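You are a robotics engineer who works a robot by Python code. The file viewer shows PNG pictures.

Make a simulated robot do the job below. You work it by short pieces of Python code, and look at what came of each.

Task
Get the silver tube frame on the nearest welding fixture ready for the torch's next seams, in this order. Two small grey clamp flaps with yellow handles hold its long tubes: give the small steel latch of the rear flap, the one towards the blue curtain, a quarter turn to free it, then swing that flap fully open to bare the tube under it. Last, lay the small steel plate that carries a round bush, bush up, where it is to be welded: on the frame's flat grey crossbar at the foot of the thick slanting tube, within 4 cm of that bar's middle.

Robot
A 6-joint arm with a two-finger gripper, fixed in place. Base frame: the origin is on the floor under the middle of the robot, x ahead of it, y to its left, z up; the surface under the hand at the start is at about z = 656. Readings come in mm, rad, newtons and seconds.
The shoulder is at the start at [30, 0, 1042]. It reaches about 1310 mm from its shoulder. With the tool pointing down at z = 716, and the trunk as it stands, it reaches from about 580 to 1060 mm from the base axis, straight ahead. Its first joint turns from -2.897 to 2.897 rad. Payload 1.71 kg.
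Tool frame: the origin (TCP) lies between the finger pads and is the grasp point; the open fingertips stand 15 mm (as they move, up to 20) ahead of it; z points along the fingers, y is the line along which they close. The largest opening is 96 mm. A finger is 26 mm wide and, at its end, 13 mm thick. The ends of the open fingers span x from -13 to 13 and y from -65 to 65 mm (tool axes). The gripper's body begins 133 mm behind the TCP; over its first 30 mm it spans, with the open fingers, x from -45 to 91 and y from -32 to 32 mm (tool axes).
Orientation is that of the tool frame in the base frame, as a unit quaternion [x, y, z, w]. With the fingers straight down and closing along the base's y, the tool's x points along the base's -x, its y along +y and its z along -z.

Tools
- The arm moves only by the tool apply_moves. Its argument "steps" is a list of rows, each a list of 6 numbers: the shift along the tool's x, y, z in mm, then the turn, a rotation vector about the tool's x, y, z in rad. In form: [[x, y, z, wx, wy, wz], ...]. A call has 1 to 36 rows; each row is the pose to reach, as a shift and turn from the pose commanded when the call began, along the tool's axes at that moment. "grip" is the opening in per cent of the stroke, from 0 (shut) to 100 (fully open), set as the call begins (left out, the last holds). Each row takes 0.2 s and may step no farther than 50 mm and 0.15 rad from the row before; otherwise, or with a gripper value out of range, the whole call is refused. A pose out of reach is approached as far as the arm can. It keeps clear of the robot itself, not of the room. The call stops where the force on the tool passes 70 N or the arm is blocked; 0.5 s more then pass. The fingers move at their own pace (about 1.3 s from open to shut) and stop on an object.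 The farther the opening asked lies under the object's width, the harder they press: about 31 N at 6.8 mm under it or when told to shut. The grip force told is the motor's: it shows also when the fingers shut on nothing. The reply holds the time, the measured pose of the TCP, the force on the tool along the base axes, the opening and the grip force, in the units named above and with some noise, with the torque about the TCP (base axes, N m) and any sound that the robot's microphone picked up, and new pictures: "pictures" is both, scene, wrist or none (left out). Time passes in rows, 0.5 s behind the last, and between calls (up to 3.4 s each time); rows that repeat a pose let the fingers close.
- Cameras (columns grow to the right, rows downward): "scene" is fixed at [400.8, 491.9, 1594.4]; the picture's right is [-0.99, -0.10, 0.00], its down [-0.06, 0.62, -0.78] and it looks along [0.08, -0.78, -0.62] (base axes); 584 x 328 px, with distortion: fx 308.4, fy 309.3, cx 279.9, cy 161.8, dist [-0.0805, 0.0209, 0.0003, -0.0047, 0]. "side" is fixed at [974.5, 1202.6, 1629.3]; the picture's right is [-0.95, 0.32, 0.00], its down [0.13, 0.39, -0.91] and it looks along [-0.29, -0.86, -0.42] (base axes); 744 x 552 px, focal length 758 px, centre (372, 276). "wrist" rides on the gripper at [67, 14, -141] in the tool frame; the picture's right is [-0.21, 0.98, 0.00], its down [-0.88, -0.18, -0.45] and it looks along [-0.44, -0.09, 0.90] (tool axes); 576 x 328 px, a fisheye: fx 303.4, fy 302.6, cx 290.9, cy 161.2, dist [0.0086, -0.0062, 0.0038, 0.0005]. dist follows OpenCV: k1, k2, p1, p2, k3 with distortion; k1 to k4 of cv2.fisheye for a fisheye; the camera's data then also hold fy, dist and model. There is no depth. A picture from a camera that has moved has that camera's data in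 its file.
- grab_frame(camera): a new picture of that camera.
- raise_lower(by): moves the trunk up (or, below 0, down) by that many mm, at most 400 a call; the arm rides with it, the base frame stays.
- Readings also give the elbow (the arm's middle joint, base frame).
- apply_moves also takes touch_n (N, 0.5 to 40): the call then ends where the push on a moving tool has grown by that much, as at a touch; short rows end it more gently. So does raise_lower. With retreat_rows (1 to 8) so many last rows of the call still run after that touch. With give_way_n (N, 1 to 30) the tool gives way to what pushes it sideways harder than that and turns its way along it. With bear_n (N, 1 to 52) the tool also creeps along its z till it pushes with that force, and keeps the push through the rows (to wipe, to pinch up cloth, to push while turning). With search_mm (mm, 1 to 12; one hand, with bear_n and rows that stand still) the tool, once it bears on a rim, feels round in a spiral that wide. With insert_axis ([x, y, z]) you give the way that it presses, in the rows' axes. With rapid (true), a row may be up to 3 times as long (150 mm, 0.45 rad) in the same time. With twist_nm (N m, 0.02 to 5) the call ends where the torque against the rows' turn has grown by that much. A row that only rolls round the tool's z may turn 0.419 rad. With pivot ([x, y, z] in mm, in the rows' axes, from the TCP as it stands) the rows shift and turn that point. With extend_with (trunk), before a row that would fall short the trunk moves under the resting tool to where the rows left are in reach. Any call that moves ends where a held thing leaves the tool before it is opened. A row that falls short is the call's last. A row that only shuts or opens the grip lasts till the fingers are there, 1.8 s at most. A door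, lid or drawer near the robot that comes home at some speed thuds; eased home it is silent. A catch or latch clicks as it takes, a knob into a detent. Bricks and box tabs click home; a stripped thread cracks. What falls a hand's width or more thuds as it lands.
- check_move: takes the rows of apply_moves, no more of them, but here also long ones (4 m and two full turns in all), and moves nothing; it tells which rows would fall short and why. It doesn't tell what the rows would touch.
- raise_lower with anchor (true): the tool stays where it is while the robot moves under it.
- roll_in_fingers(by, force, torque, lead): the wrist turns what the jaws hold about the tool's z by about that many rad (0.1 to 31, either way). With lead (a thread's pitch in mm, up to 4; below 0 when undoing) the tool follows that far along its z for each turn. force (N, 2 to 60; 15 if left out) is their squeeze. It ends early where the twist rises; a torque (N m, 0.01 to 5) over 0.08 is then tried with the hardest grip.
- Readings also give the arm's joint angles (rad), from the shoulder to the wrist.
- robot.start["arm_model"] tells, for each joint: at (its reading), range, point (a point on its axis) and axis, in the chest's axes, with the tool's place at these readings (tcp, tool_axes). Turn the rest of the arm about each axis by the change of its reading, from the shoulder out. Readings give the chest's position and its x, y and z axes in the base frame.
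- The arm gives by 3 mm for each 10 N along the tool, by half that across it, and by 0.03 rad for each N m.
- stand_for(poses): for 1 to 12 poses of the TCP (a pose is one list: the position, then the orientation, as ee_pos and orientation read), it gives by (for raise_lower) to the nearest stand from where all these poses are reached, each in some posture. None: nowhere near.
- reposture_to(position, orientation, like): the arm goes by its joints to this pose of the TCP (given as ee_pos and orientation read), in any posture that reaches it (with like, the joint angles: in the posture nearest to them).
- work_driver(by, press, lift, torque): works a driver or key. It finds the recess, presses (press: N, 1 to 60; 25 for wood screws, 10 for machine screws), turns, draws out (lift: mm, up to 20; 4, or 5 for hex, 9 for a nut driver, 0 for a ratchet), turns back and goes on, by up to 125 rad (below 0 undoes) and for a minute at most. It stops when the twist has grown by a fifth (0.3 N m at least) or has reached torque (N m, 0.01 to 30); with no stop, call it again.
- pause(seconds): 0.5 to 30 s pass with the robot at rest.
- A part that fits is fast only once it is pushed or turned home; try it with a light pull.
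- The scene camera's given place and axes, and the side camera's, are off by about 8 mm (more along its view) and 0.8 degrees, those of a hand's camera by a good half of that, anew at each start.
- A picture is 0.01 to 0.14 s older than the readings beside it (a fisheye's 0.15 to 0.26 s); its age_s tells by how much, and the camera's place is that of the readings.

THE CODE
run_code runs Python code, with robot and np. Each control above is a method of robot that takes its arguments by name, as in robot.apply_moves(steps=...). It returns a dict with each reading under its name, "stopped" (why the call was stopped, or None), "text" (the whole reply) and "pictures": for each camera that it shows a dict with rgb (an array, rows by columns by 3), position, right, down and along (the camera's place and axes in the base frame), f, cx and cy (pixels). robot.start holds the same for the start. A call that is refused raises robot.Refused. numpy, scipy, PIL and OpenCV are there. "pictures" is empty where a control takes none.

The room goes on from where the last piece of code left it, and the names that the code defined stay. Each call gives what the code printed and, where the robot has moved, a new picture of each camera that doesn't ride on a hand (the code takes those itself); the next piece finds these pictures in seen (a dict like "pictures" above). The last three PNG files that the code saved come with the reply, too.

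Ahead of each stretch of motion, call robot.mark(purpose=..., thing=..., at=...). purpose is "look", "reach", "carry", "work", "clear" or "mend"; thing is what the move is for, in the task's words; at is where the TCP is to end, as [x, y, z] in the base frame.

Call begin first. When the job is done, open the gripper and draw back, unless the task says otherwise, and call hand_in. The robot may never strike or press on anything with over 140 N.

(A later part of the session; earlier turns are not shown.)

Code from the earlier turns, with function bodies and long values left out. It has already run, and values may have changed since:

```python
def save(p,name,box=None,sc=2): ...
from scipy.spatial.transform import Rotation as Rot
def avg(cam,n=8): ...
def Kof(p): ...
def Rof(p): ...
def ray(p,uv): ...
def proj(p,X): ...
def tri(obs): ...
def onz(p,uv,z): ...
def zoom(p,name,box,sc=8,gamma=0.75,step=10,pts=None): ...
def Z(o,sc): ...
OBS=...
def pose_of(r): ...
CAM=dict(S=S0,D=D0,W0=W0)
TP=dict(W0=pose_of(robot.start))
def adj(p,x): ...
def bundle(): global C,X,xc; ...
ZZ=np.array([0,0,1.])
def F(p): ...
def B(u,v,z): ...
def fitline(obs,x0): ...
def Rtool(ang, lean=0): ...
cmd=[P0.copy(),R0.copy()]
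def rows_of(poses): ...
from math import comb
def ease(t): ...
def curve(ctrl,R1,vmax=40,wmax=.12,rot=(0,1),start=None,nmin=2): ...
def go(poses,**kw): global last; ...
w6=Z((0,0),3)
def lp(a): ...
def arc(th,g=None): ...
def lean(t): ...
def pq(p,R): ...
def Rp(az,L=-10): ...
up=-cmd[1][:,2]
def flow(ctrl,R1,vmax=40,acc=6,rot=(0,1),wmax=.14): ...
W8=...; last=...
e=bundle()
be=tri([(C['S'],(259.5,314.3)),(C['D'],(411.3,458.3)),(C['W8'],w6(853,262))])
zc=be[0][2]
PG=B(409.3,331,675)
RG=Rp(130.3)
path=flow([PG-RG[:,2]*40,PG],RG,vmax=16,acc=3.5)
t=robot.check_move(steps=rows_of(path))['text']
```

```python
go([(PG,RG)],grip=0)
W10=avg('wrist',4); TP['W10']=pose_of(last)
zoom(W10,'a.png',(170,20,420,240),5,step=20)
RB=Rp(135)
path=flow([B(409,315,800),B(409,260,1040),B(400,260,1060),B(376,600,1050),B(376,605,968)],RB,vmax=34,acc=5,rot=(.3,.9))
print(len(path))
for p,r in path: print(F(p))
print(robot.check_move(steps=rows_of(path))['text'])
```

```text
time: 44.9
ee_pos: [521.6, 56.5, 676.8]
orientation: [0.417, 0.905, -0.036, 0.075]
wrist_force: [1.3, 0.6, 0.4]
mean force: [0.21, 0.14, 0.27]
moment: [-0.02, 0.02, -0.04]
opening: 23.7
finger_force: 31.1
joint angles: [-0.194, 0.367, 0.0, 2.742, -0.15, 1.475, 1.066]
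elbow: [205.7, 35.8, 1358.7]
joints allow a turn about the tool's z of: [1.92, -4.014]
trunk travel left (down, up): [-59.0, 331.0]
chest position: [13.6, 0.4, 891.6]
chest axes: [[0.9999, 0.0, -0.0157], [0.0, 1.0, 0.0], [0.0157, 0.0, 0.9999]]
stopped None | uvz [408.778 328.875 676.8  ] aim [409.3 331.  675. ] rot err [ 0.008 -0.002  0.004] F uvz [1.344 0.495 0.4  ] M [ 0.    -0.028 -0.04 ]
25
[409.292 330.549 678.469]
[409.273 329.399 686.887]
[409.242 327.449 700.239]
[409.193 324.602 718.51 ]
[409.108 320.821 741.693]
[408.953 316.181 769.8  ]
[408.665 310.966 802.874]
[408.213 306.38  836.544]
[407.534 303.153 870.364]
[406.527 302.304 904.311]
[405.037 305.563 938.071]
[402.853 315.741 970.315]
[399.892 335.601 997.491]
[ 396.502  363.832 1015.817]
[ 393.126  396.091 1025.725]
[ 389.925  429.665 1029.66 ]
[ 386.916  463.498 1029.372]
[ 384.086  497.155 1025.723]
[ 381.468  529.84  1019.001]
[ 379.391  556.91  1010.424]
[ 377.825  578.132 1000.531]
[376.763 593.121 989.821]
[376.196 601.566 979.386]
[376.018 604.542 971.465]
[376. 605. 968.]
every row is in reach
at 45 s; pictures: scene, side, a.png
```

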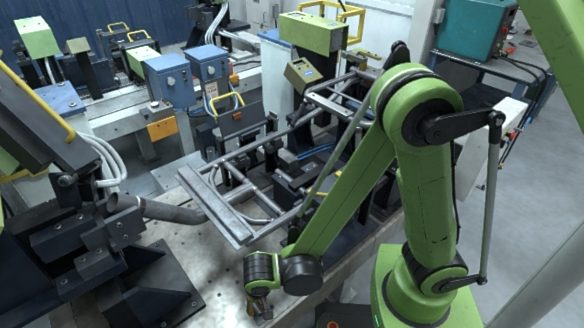

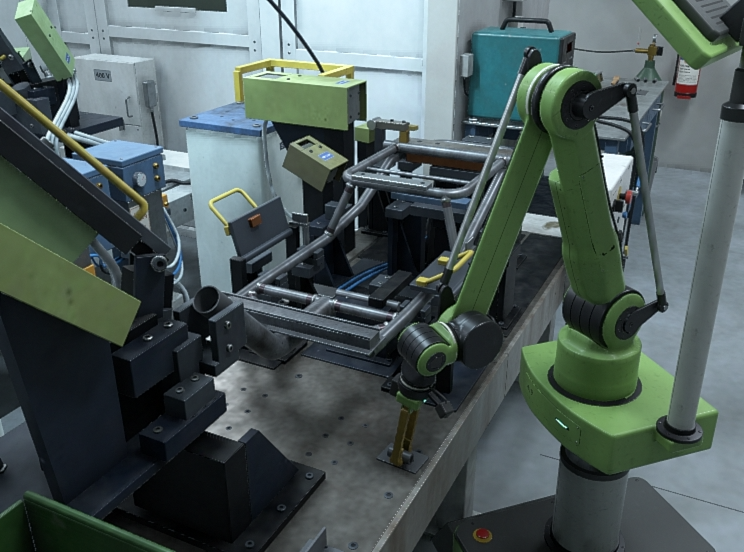

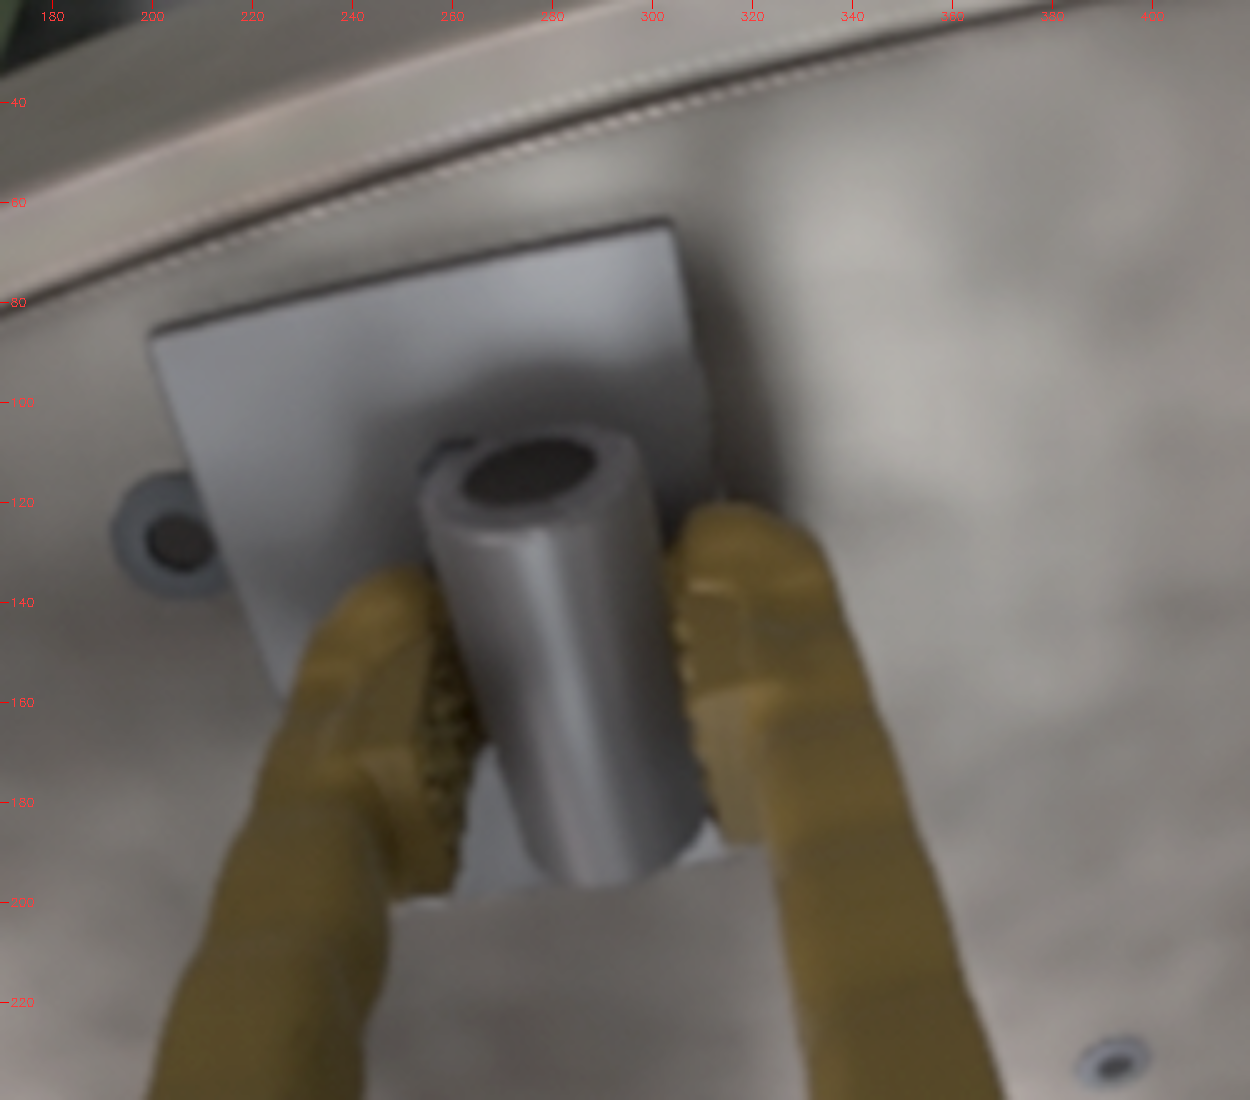

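```python
path=flow([B(409,315,800),B(409,260,1020),B(400,260,1025),B(376,600,1020),B(376,605,962)],RB,vmax=34,acc=5,rot=(.3,.9))
print([tuple(np.round(F(p)[1:])) for p,r in path[8:16]])
robot.mark(purpose='carry',thing='small steel plate with the round bush, onto the middle of the flat grey crossbar',at=B(376,605,932).tolist())
go(path)
W11=avg('wrist',6); TP['W11']=pose_of(last); D11=avg('side',6); S11=avg('scene',6)
zoom(W11,'a.png',(0,0,576,328),3,step=20)
zoom(D11,'b.png',(210,240,400,380),7)
zoom(S11,'c.png',(160,150,270,260),10)
```

```text
[(np.float64(303.0), np.float64(860.0)), (np.float64(302.0), np.float64(893.0)), (np.float64(306.0), np.float64(924.0)), (np.float64(318.0), np.float64(954.0)), (np.float64(339.0), np.float64(978.0)), (np.float64(367.0), np.float64(993.0)), (np.float64(398.0), np.float64(1001.0)), (np.float64(430.0), np.float64(1004.0))]
time: 50.4
ee_pos: [693.9, -161.5, 962.5]
orientation: [0.381, 0.921, -0.031, 0.078]
wrist_force: [-0.4, 0.2, -2.3]
moment: [0.01, -0.03, 0.0]
opening: 23.7
finger_force: 30.2
joint angles: [0.213, 0.192, 0.0, 1.925, -0.087, 1.412, 0.579]
elbow: [125.3, -20.4, 1382.8]
joints allow a turn about the tool's z of: [2.269, -3.491]
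trunk travel left (down, up): [-59.0, 331.0]
chest position: [13.7, 0.4, 891.6]
chest axes: [[0.9999, 0.0, -0.0158], [0.0, 1.0, 0.0], [0.0158, 0.0, 0.9999]]
stopped None | uvz [376.464 604.859 962.5  ] aim [376. 605. 962.] rot err [0.007 0.002 0.001] F uvz [-0.141 -0.424 -2.3  ] M [-0.014  0.028  0.   ]
at 50 s; pictures: scene, side, a.png, b.png, c.png
```

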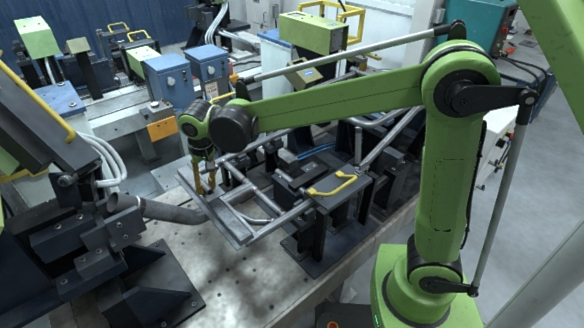

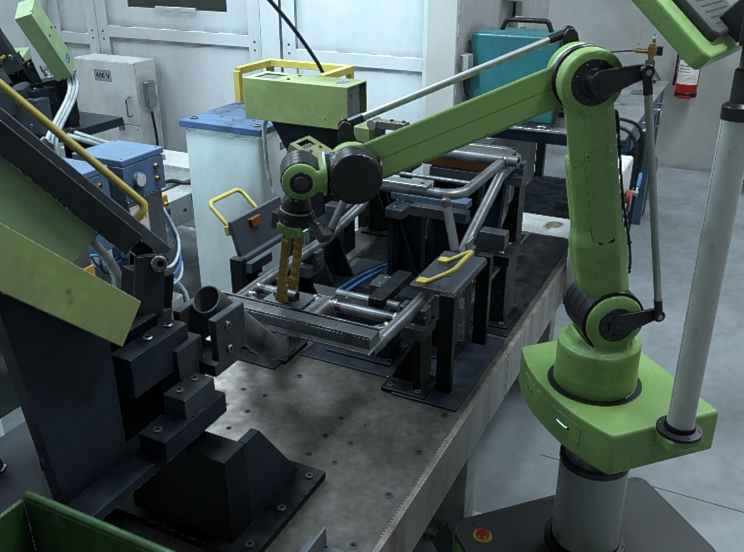

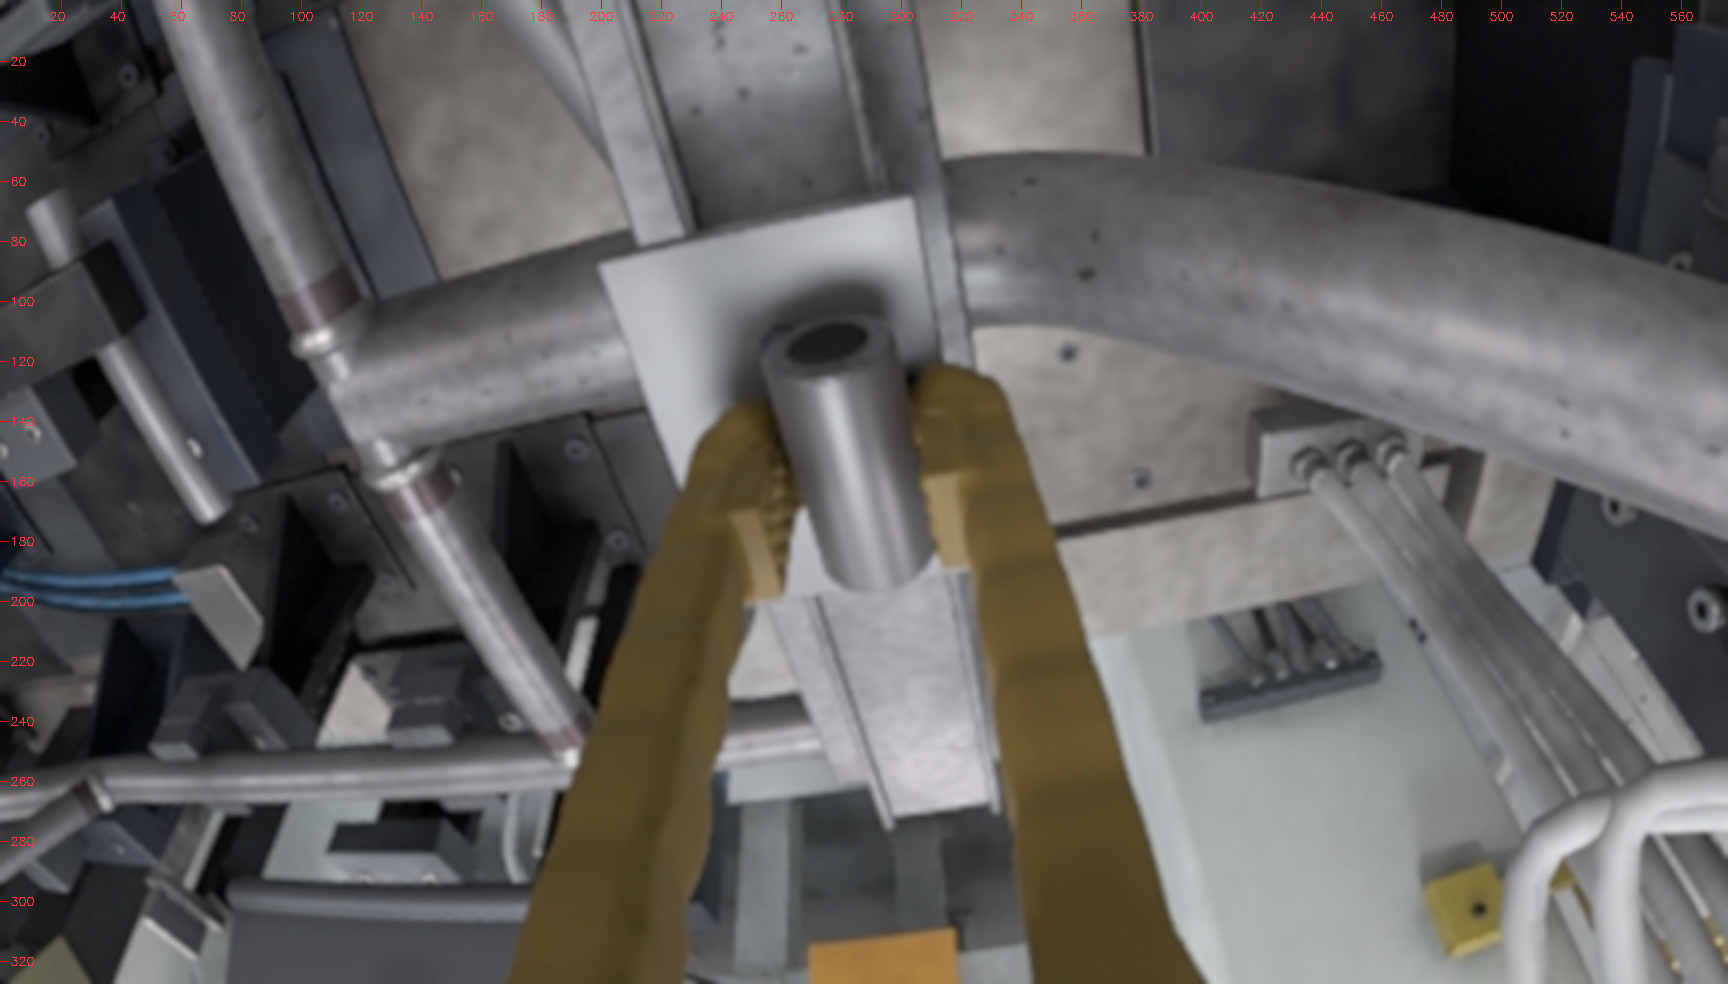

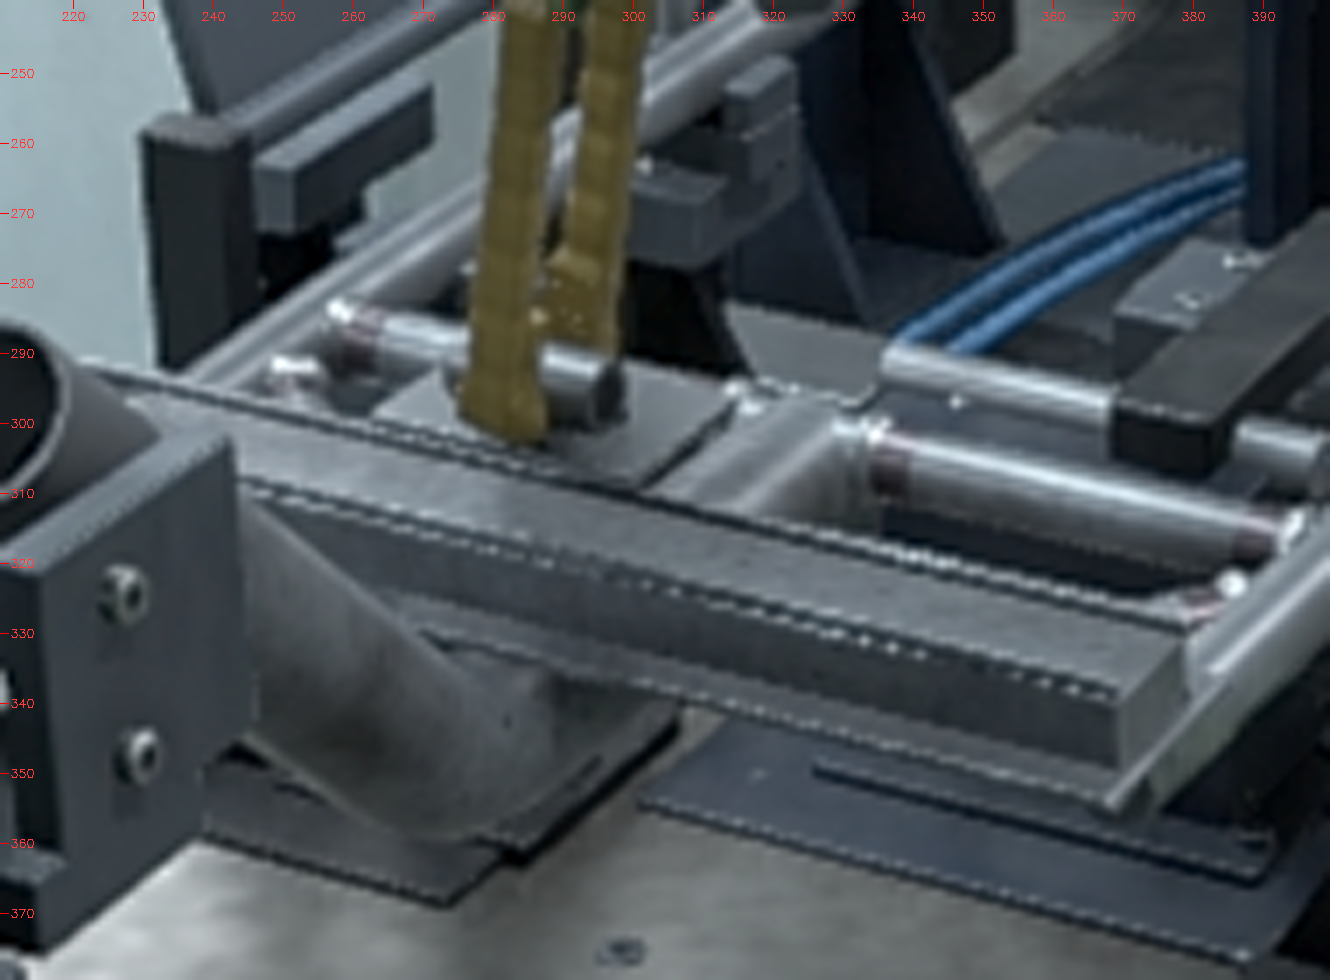

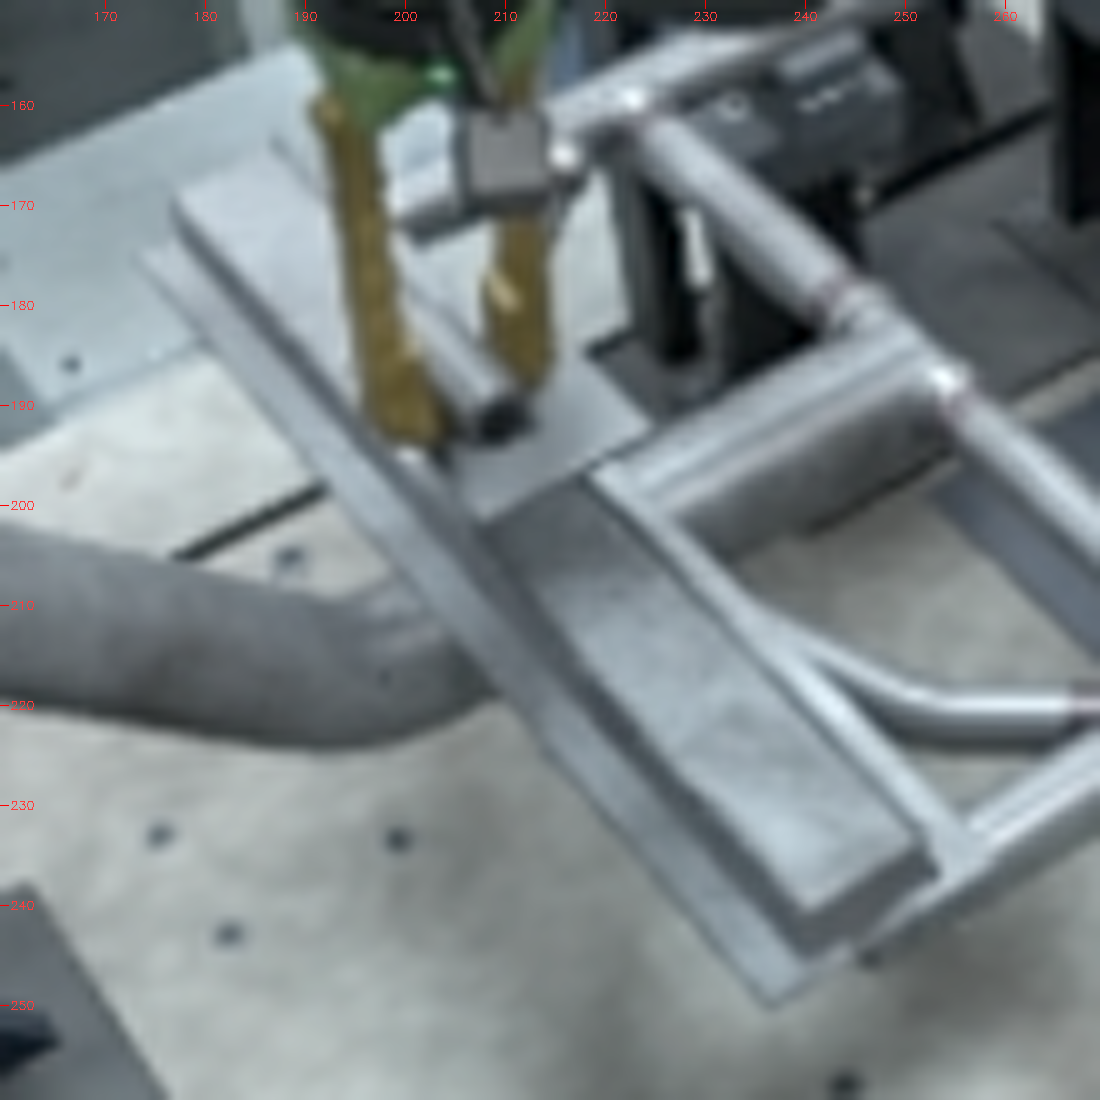

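```python
c=adj(W11,xc[12:18]); s8=Z((160,150),10); d8=Z((210,240),7)
for n,o in dict(lipFarIn=[(c,w6(893,828)),(C['S'],s8(275,142)),(C['D'],d8(85,362))],lipFarOut=[(c,w6(998,811)),(C['S'],s8(172,198))],
   pl1=[(c,w6(911,198)),(C['S'],s8(485,522)),(C['D'],d8(637,489))],pl2=[(c,w6(600,265)),(C['S'],s8(652,425)),(C['D'],d8(745,400))]).items():
    r=tri(o); print(n,F(r[0]),r[1])
for uv in [(622,0),(689,230),(814,600),(893,828),(833,0),(881,195),(957,578),(998,811)]: print(uv,F(onz(c,w6(*uv),905)))
for uv in [(911,198),(600,265)]: print(F(onz(c,w6(*uv),937.7)))
zoom(W11,'a.png',(170,0,350,110),8,gamma=1)
zoom(W11,'b.png',(230,180,370,290),8,gamma=1)
```

```text
lipFarIn [351.998 792.808 915.9  ] [-0.1 -1.7 -0.1  0.1 -1.5 -3.1]
lipFarOut [390.252 793.02  917.1  ] [ 0.1 -0.4  0.1 -1.3]
pl1 [395.98 565.12 937.  ] [-0.4 -0.5 -1.  -0.1 -1.7 -0.5]
pl2 [338.068 563.776 939.4  ] [-0.5 -0.4 -0.7  0.4 -2.  -0.2]
(622, 0) [348.345 520.33  905.   ]
(689, 230) [348.001 572.98  905.   ]
(814, 600) [349.157 686.802 905.   ]
(893, 828) [348.909 813.805 905.   ]
(833, 0) [389.272 531.037 905.   ]
(881, 195) [390.433 574.53  905.   ]
(957, 578) [390.353 687.749 905.   ]
(998, 811) [389.746 813.107 905.   ]
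[396.159 565.161 937.7  ]
[337.676 564.655 937.7  ]
at 50 s; pictures: a.png, b.png
```

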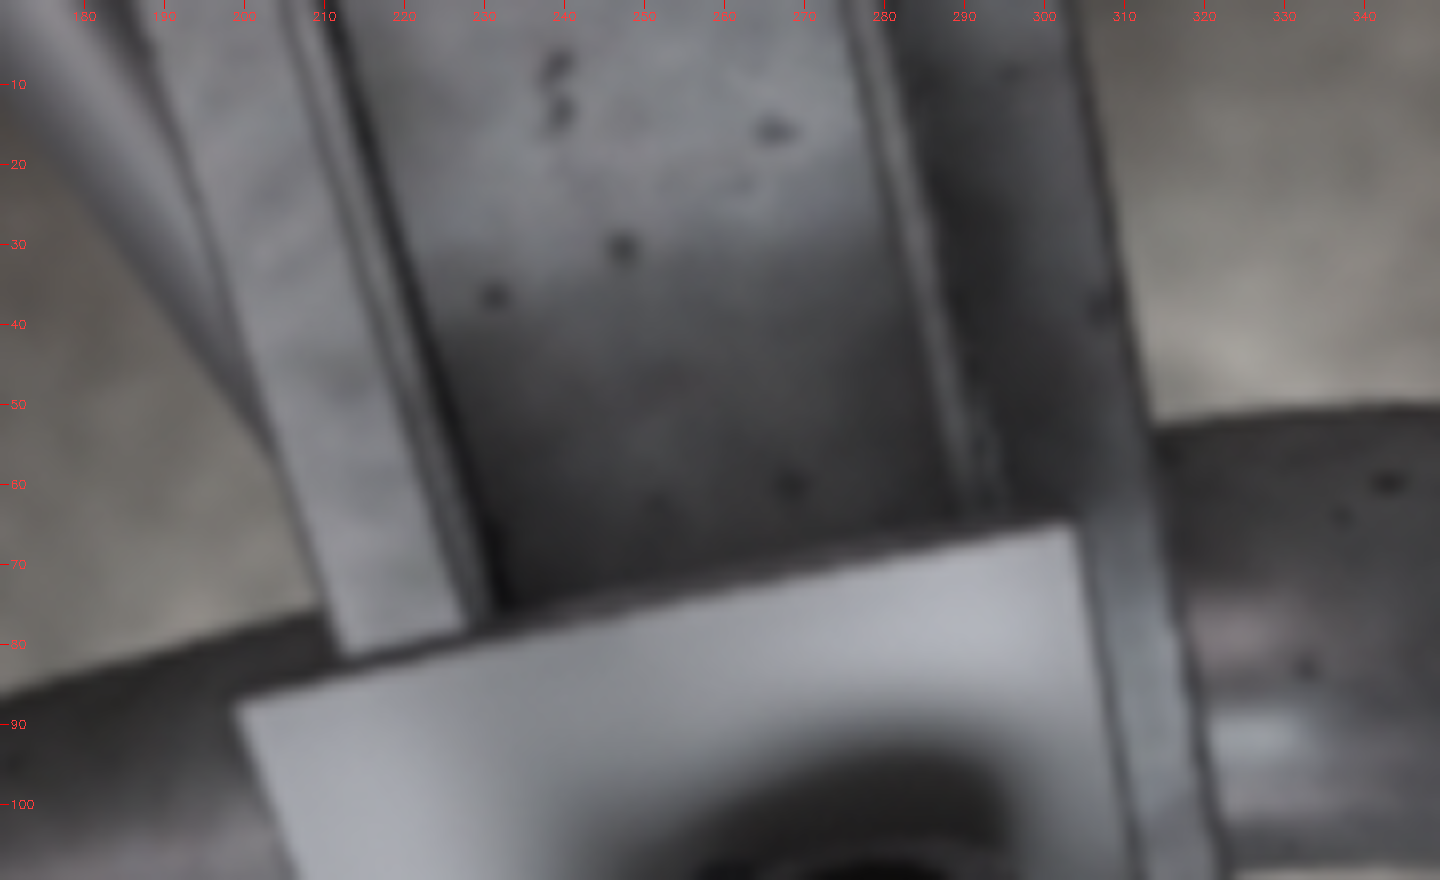

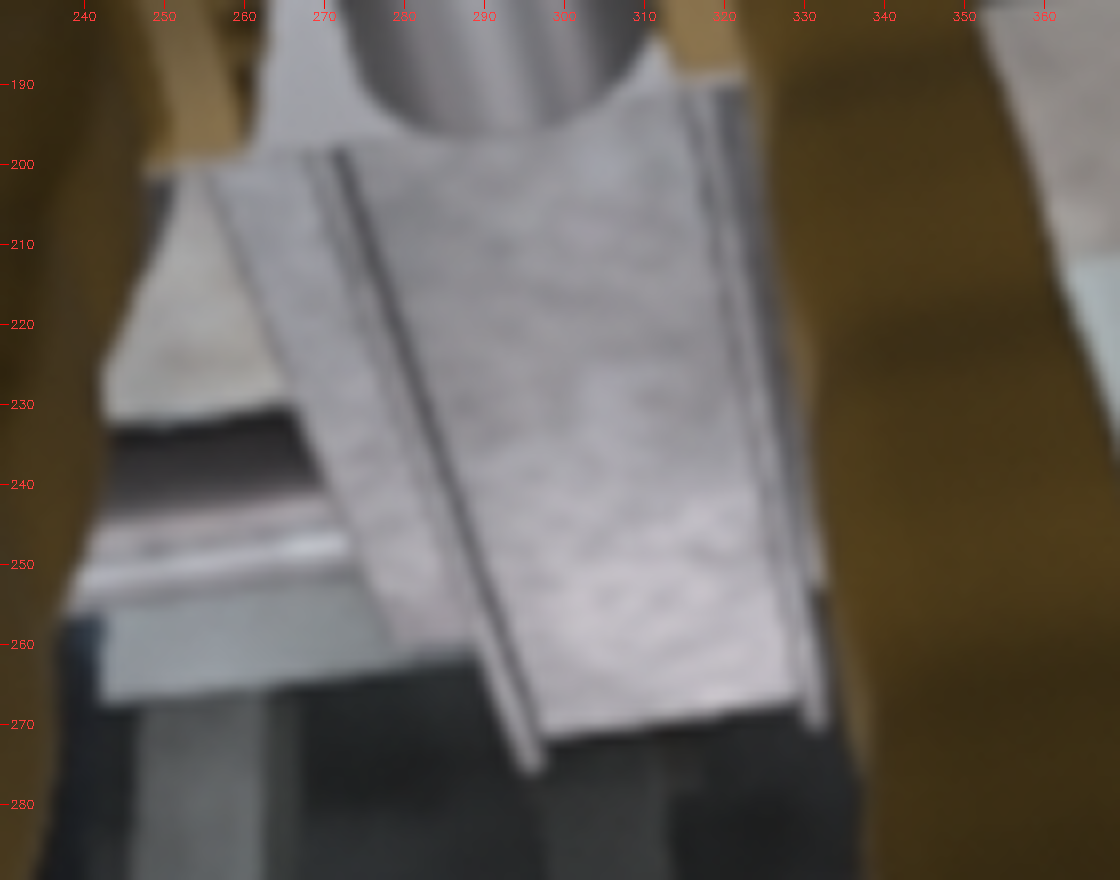

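```python
zs=[960,956.5,952.5,948.5,945.5,943,941,939.5,938,936.5,935,933.5,932,930.5,929,927.5,926]
path=[(B(376+3*min(1,(962-z)/14),605.3,z),RB) for z in zs]
robot.mark(purpose='carry',thing='small steel plate with the round bush, onto the middle of the flat grey crossbar',at=B(379,605.3,934).tolist())
go(path,touch_n=3.5)
W12=avg('wrist',4); TP['W12']=pose_of(last); D12=avg('side',6)
zoom(W12,'a.png',(150,0,430,300),4,step=20)
zoom(D12,'b.png',(240,275,350,355),11)
```

```text
time: 53.6
ee_pos: [695.2, -160.2, 935.1]
orientation: [0.381, 0.921, -0.031, 0.078]
wrist_force: [-0.2, -0.3, -2.5]
moment: [0.02, -0.02, -0.02]
opening: 23.7
finger_force: 30.3
joint angles: [0.209, 0.218, 0.0, 1.984, -0.089, 1.412, 0.583]
elbow: [135.5, -24.3, 1380.1]
joints allow a turn about the tool's z of: [2.269, -3.491]
trunk travel left (down, up): [-59.0, 331.0]
chest position: [13.7, 0.4, 891.6]
chest axes: [[0.9999, 0.0, -0.0158], [0.0, 1.0, 0.0], [0.0158, 0.0, 0.9999]]
stopped in row 13: the force on the tool changed by as much as was asked; the commanded pose now lies on the row's line, as far along as the tool got
stopped stopped in row 13: the force on the tool changed by as much as was asked; the commanded pose now lies on the row's line, as far along as the tool got | uvz [378.302 604.859 935.1  ] aim [379.  605.3 926. ] rot err [0.007 0.002 0.001] F uvz [-0.354  0.071 -2.5  ] M [-0.     0.028 -0.02 ]
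at 54 s; pictures: scene, side, a.png, b.png
```

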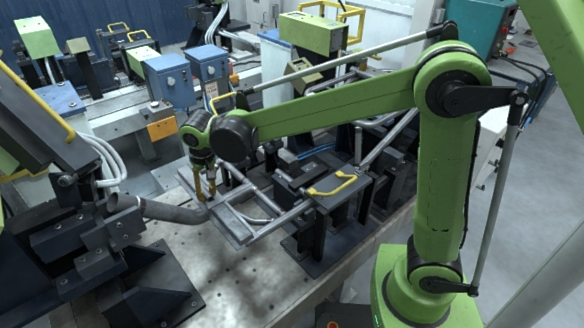

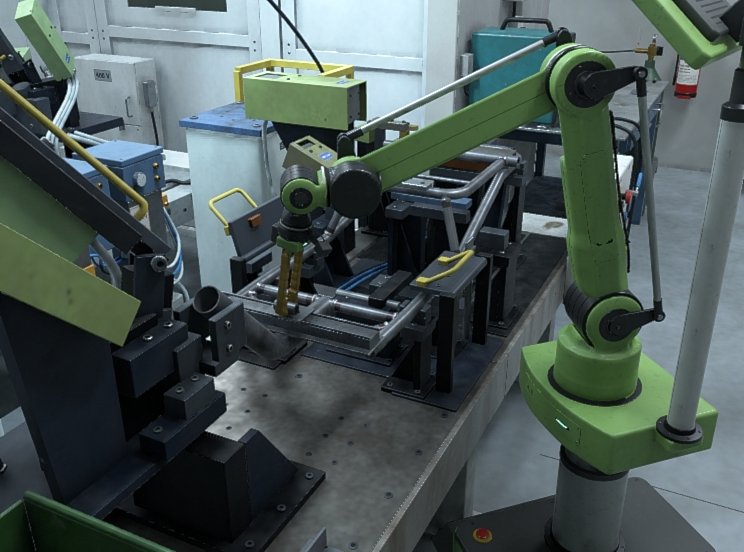

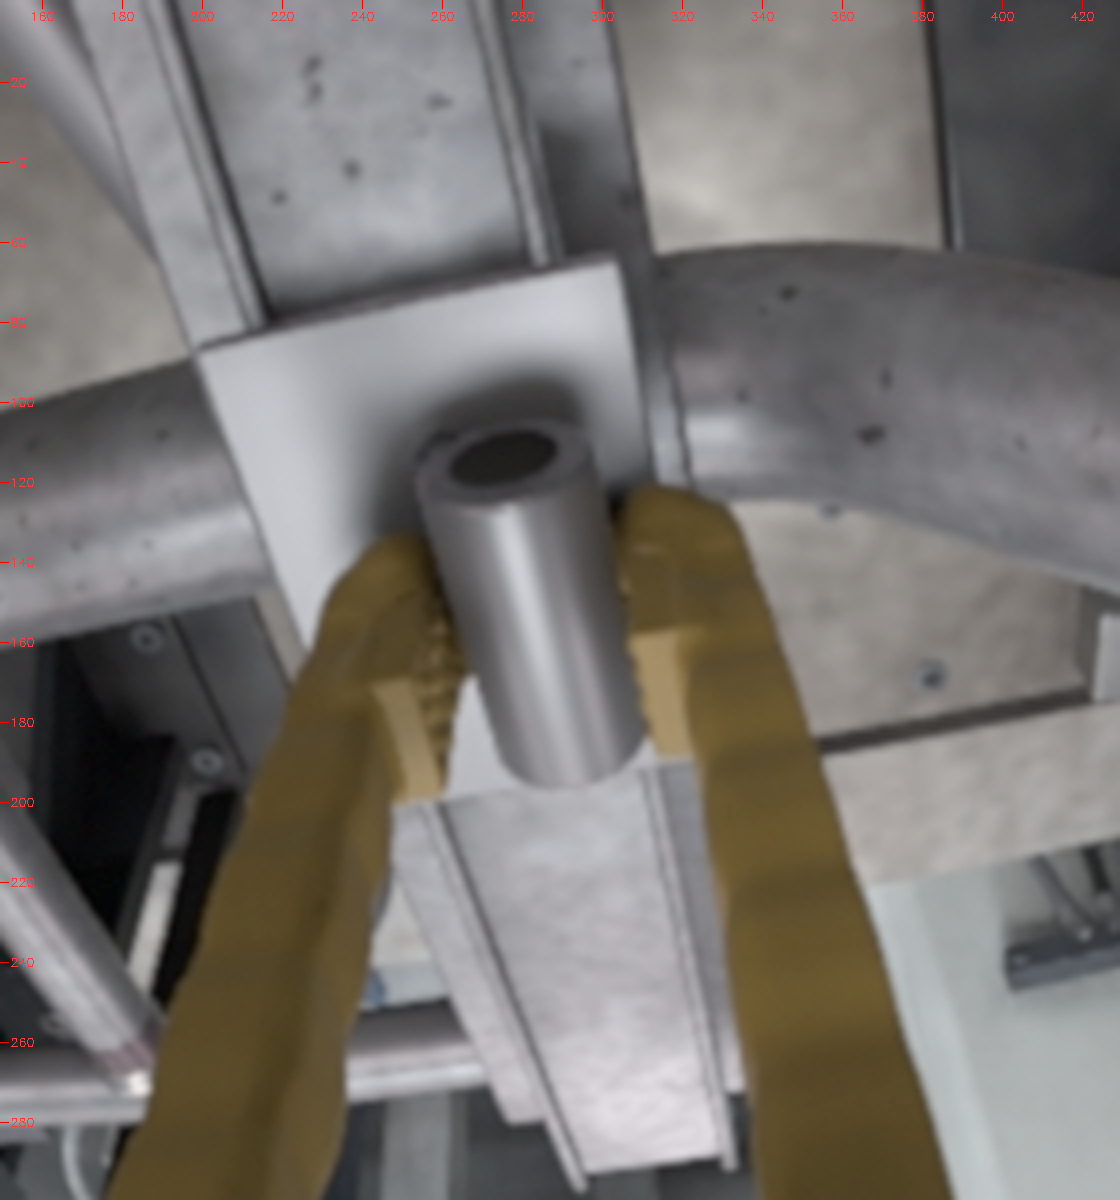

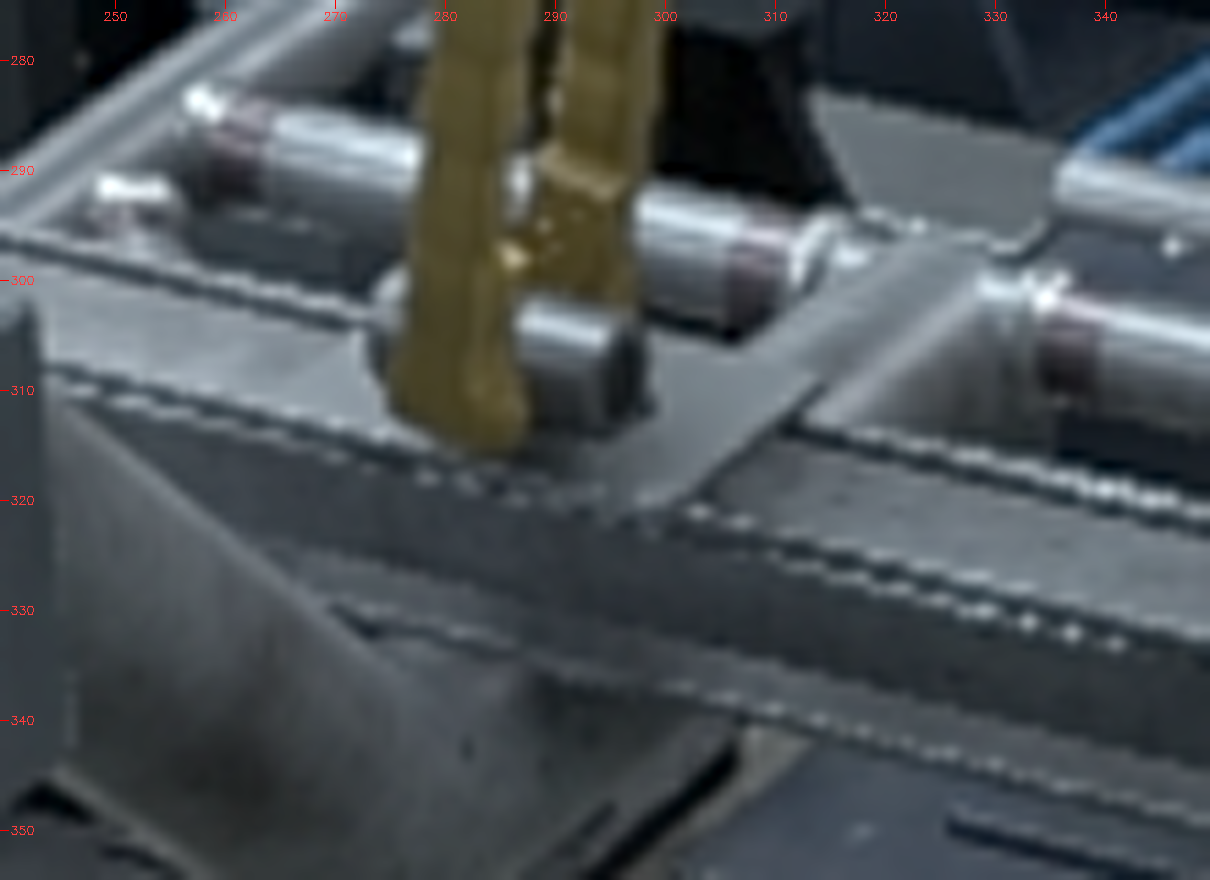

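```python
Pend=B(372,565,1070)
robot.mark(purpose='clear',thing='small steel plate with the round bush',at=Pend.tolist())
go([(cmd[0]-0.8*ZZ,cmd[1])]*3,grip=48)
if last['opening']>38:
    go(flow([cmd[0]-cmd[1][:,2]*80,Pend],cmd[1],vmax=28,acc=5),grip=100)
W13=avg('wrist',6); D13=avg('side',8); S13=avg('scene',8)
zoom(W13,'a.png',(0,0,576,328),3,step=20)
zoom(D13,'b.png',(190,170,400,370),6)
zoom(S13,'c.png',(160,80,300,260),7)
```

```text
time: 54.7
ee_pos: [695.2, -160.3, 934.8]
orientation: [0.381, 0.921, -0.031, 0.078]
wrist_force: [0.2, -0.3, 0.0]
mean force: [0.15, -0.07, -0.23]
moment: [0.03, -0.02, 0.02]
opening: 46.7
finger_force: 0.0
joint angles: [0.208, 0.22, 0.0, 1.986, -0.089, 1.414, 0.583]
elbow: [135.4, -21.6, 1376.6]
joints allow a turn about the tool's z of: [2.269, -3.491]
trunk travel left (down, up): [-59.0, 331.0]
chest position: [13.6, 0.4, 891.6]
chest axes: [[0.9999, 0.0, -0.0157], [0.0, 1.0, 0.0], [0.0157, 0.0, 0.9999]]
stopped None | uvz [378.231 604.93  934.8  ] aim [378.302 604.859 934.3  ] rot err [0. 0. 0.] F uvz [-0.071  0.354  0.   ] M [0.007 0.035 0.02 ]
time: 57.5
ee_pos: [661.6, -135.8, 1071.4]
orientation: [0.38, 0.921, -0.031, 0.08]
wrist_force: [-0.3, 0.1, 0.4]
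moment: [0.0, 0.01, -0.01]
opening: 96.2
finger_force: 0.1
joint angles: [0.182, 0.066, 0.0, 1.705, -0.091, 1.412, 0.611]
elbow: [62.8, -3.0, 1390.1]
joints allow a turn about the tool's z of: [2.269, -3.491]
trunk travel left (down, up): [-59.0, 331.0]
chest position: [13.5, 0.4, 891.6]
chest axes: [[0.9999, 0.0, -0.0155], [0.0, 1.0, 0.0], [0.0155, 0.0, 0.9999]]
stopped None | uvz [ 371.797  563.847 1071.4  ] aim [ 372.  565. 1070.] rot err [-0.004  0.001  0.002] F uvz [-0.141 -0.283  0.4  ] M [ 0.007 -0.007 -0.01 ]
at 58 s; pictures: scene, side, a.png, b.png, c.png
```

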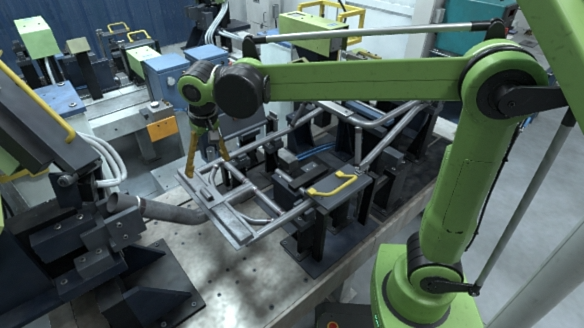

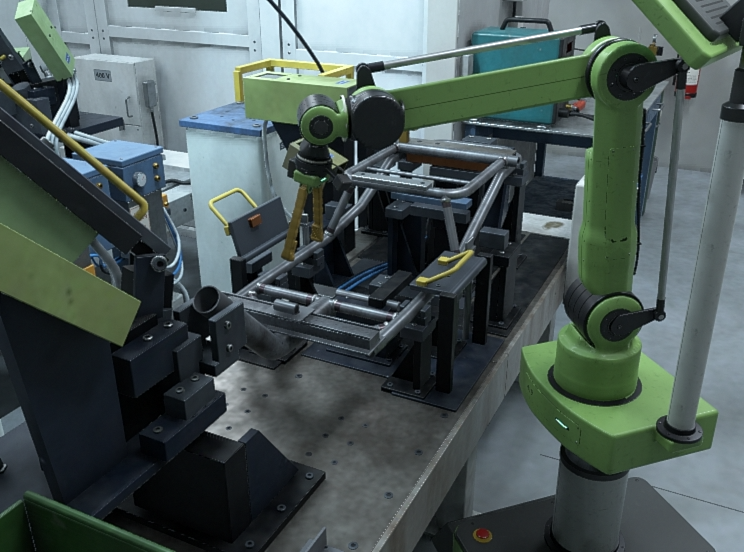

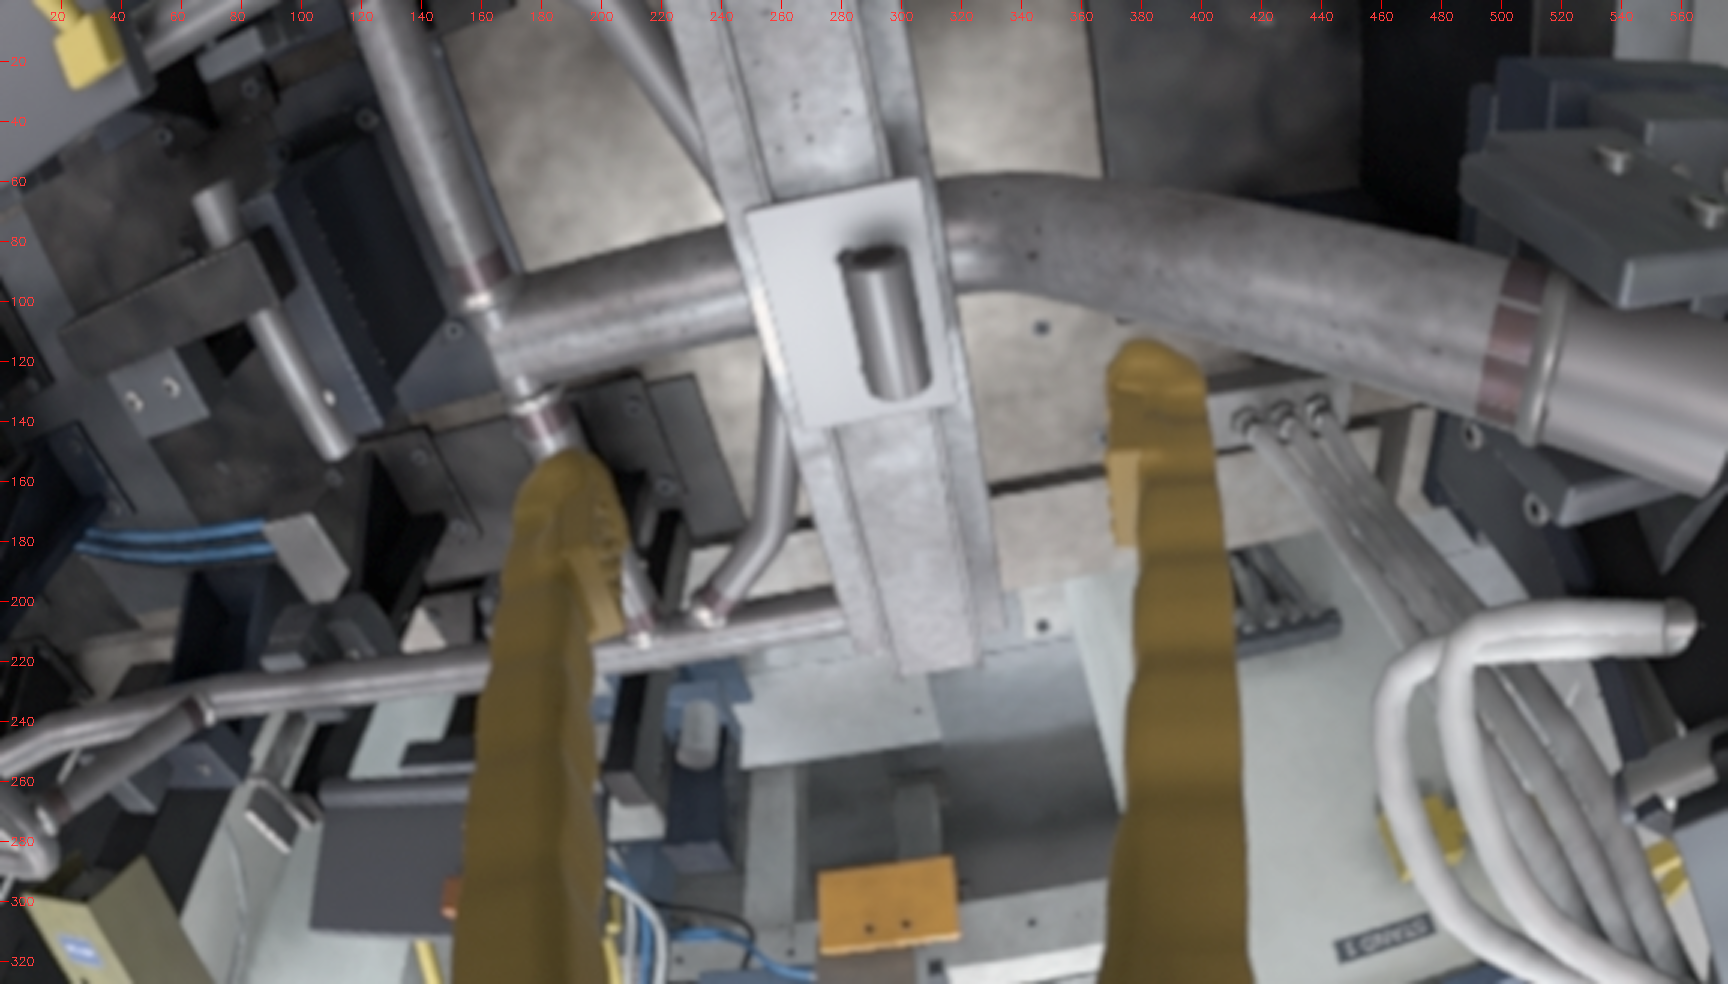

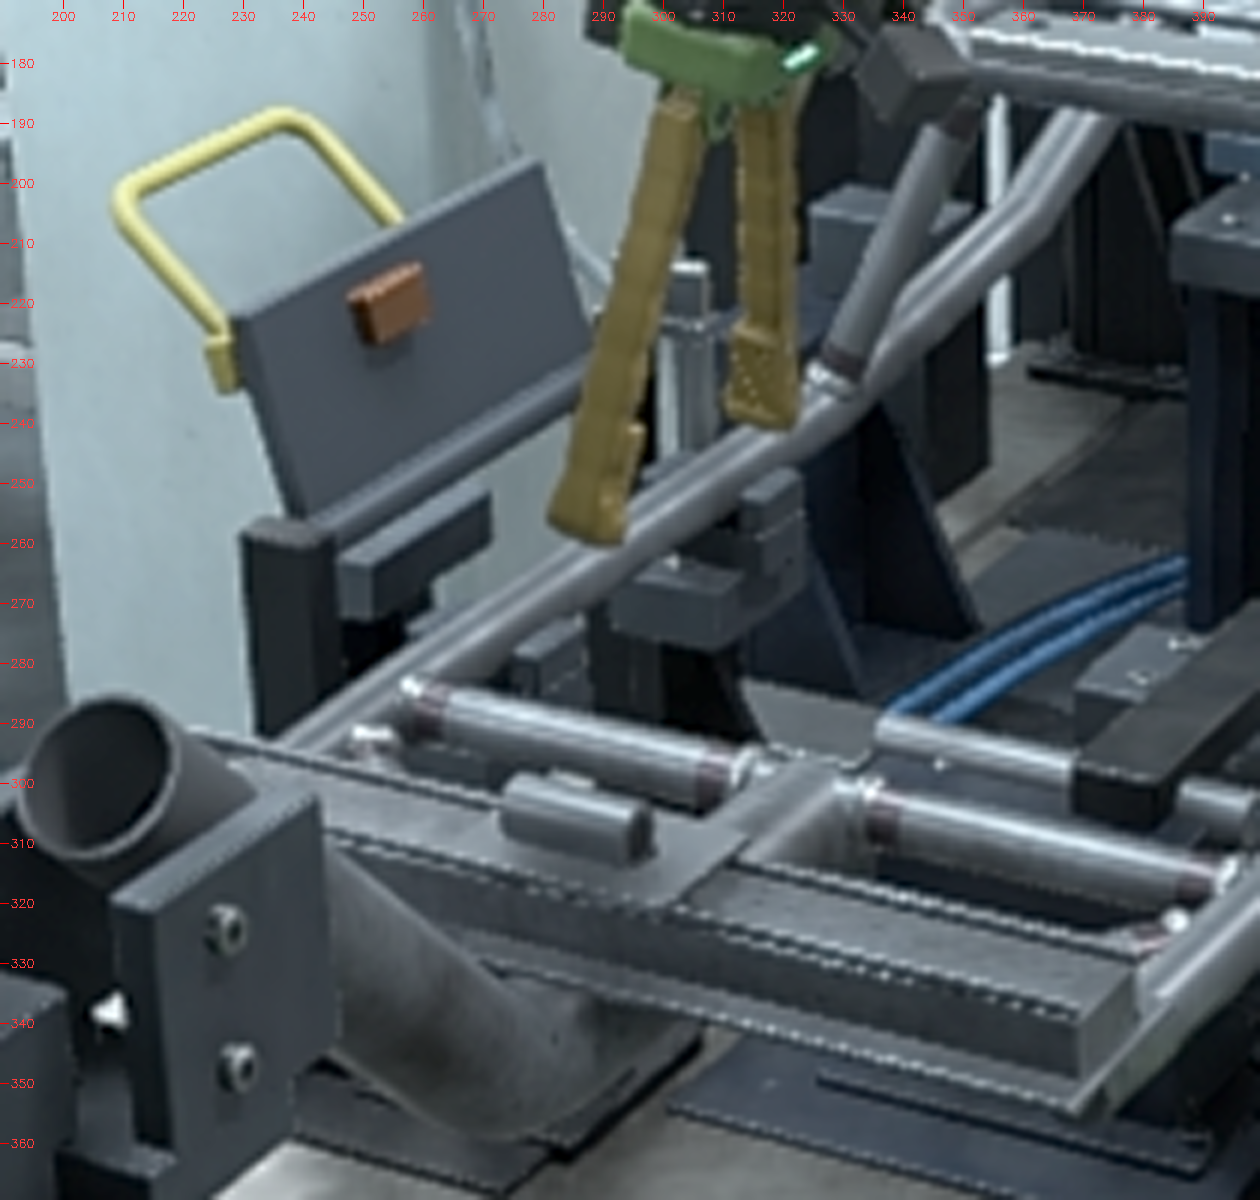

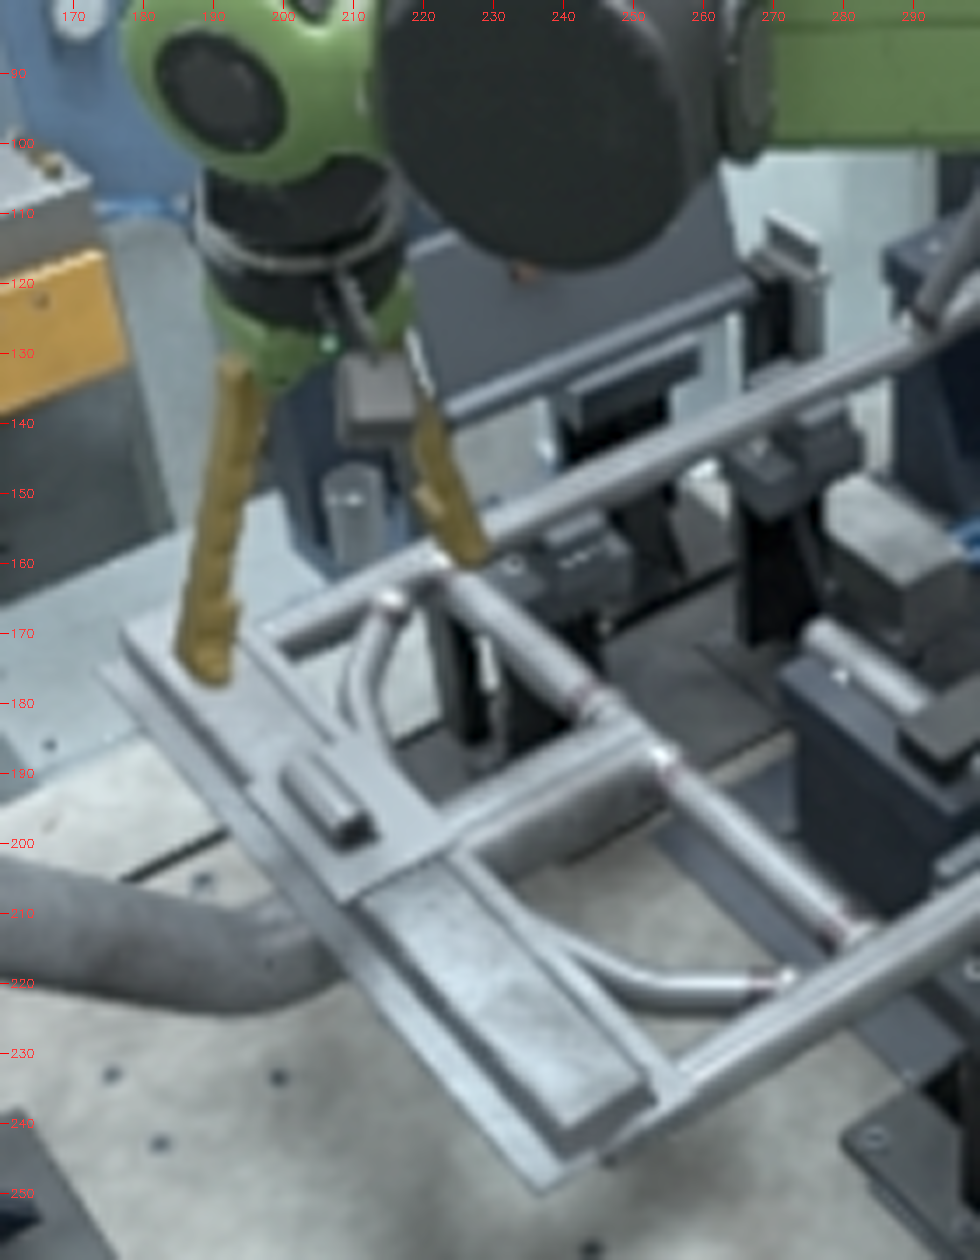

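```python
c=adj(W13,xc[12:18])
pc=np.array([F(onz(c,w6(*uv),909.5)) for uv in [(746,211),(919,179),(953,404),(806,429)]]).mean(0)
far=np.array([F(onz(c,w6(*uv),906)) for uv in [(901,676),(980,667)]]).mean(0)
near=(F(X['bar1'])+F(X['bar2']))/2
mid=(far+near)/2; print(pc,mid,np.linalg.norm((pc-mid)[:2]))
```

```text
[369.248 609.559 909.5  ] [368.761 608.668 904.56 ] 1.0161960173187203
at 58 s; pictures: none, as the robot has not moved
```

Request:
hand_in()

```text
Handed in.
```

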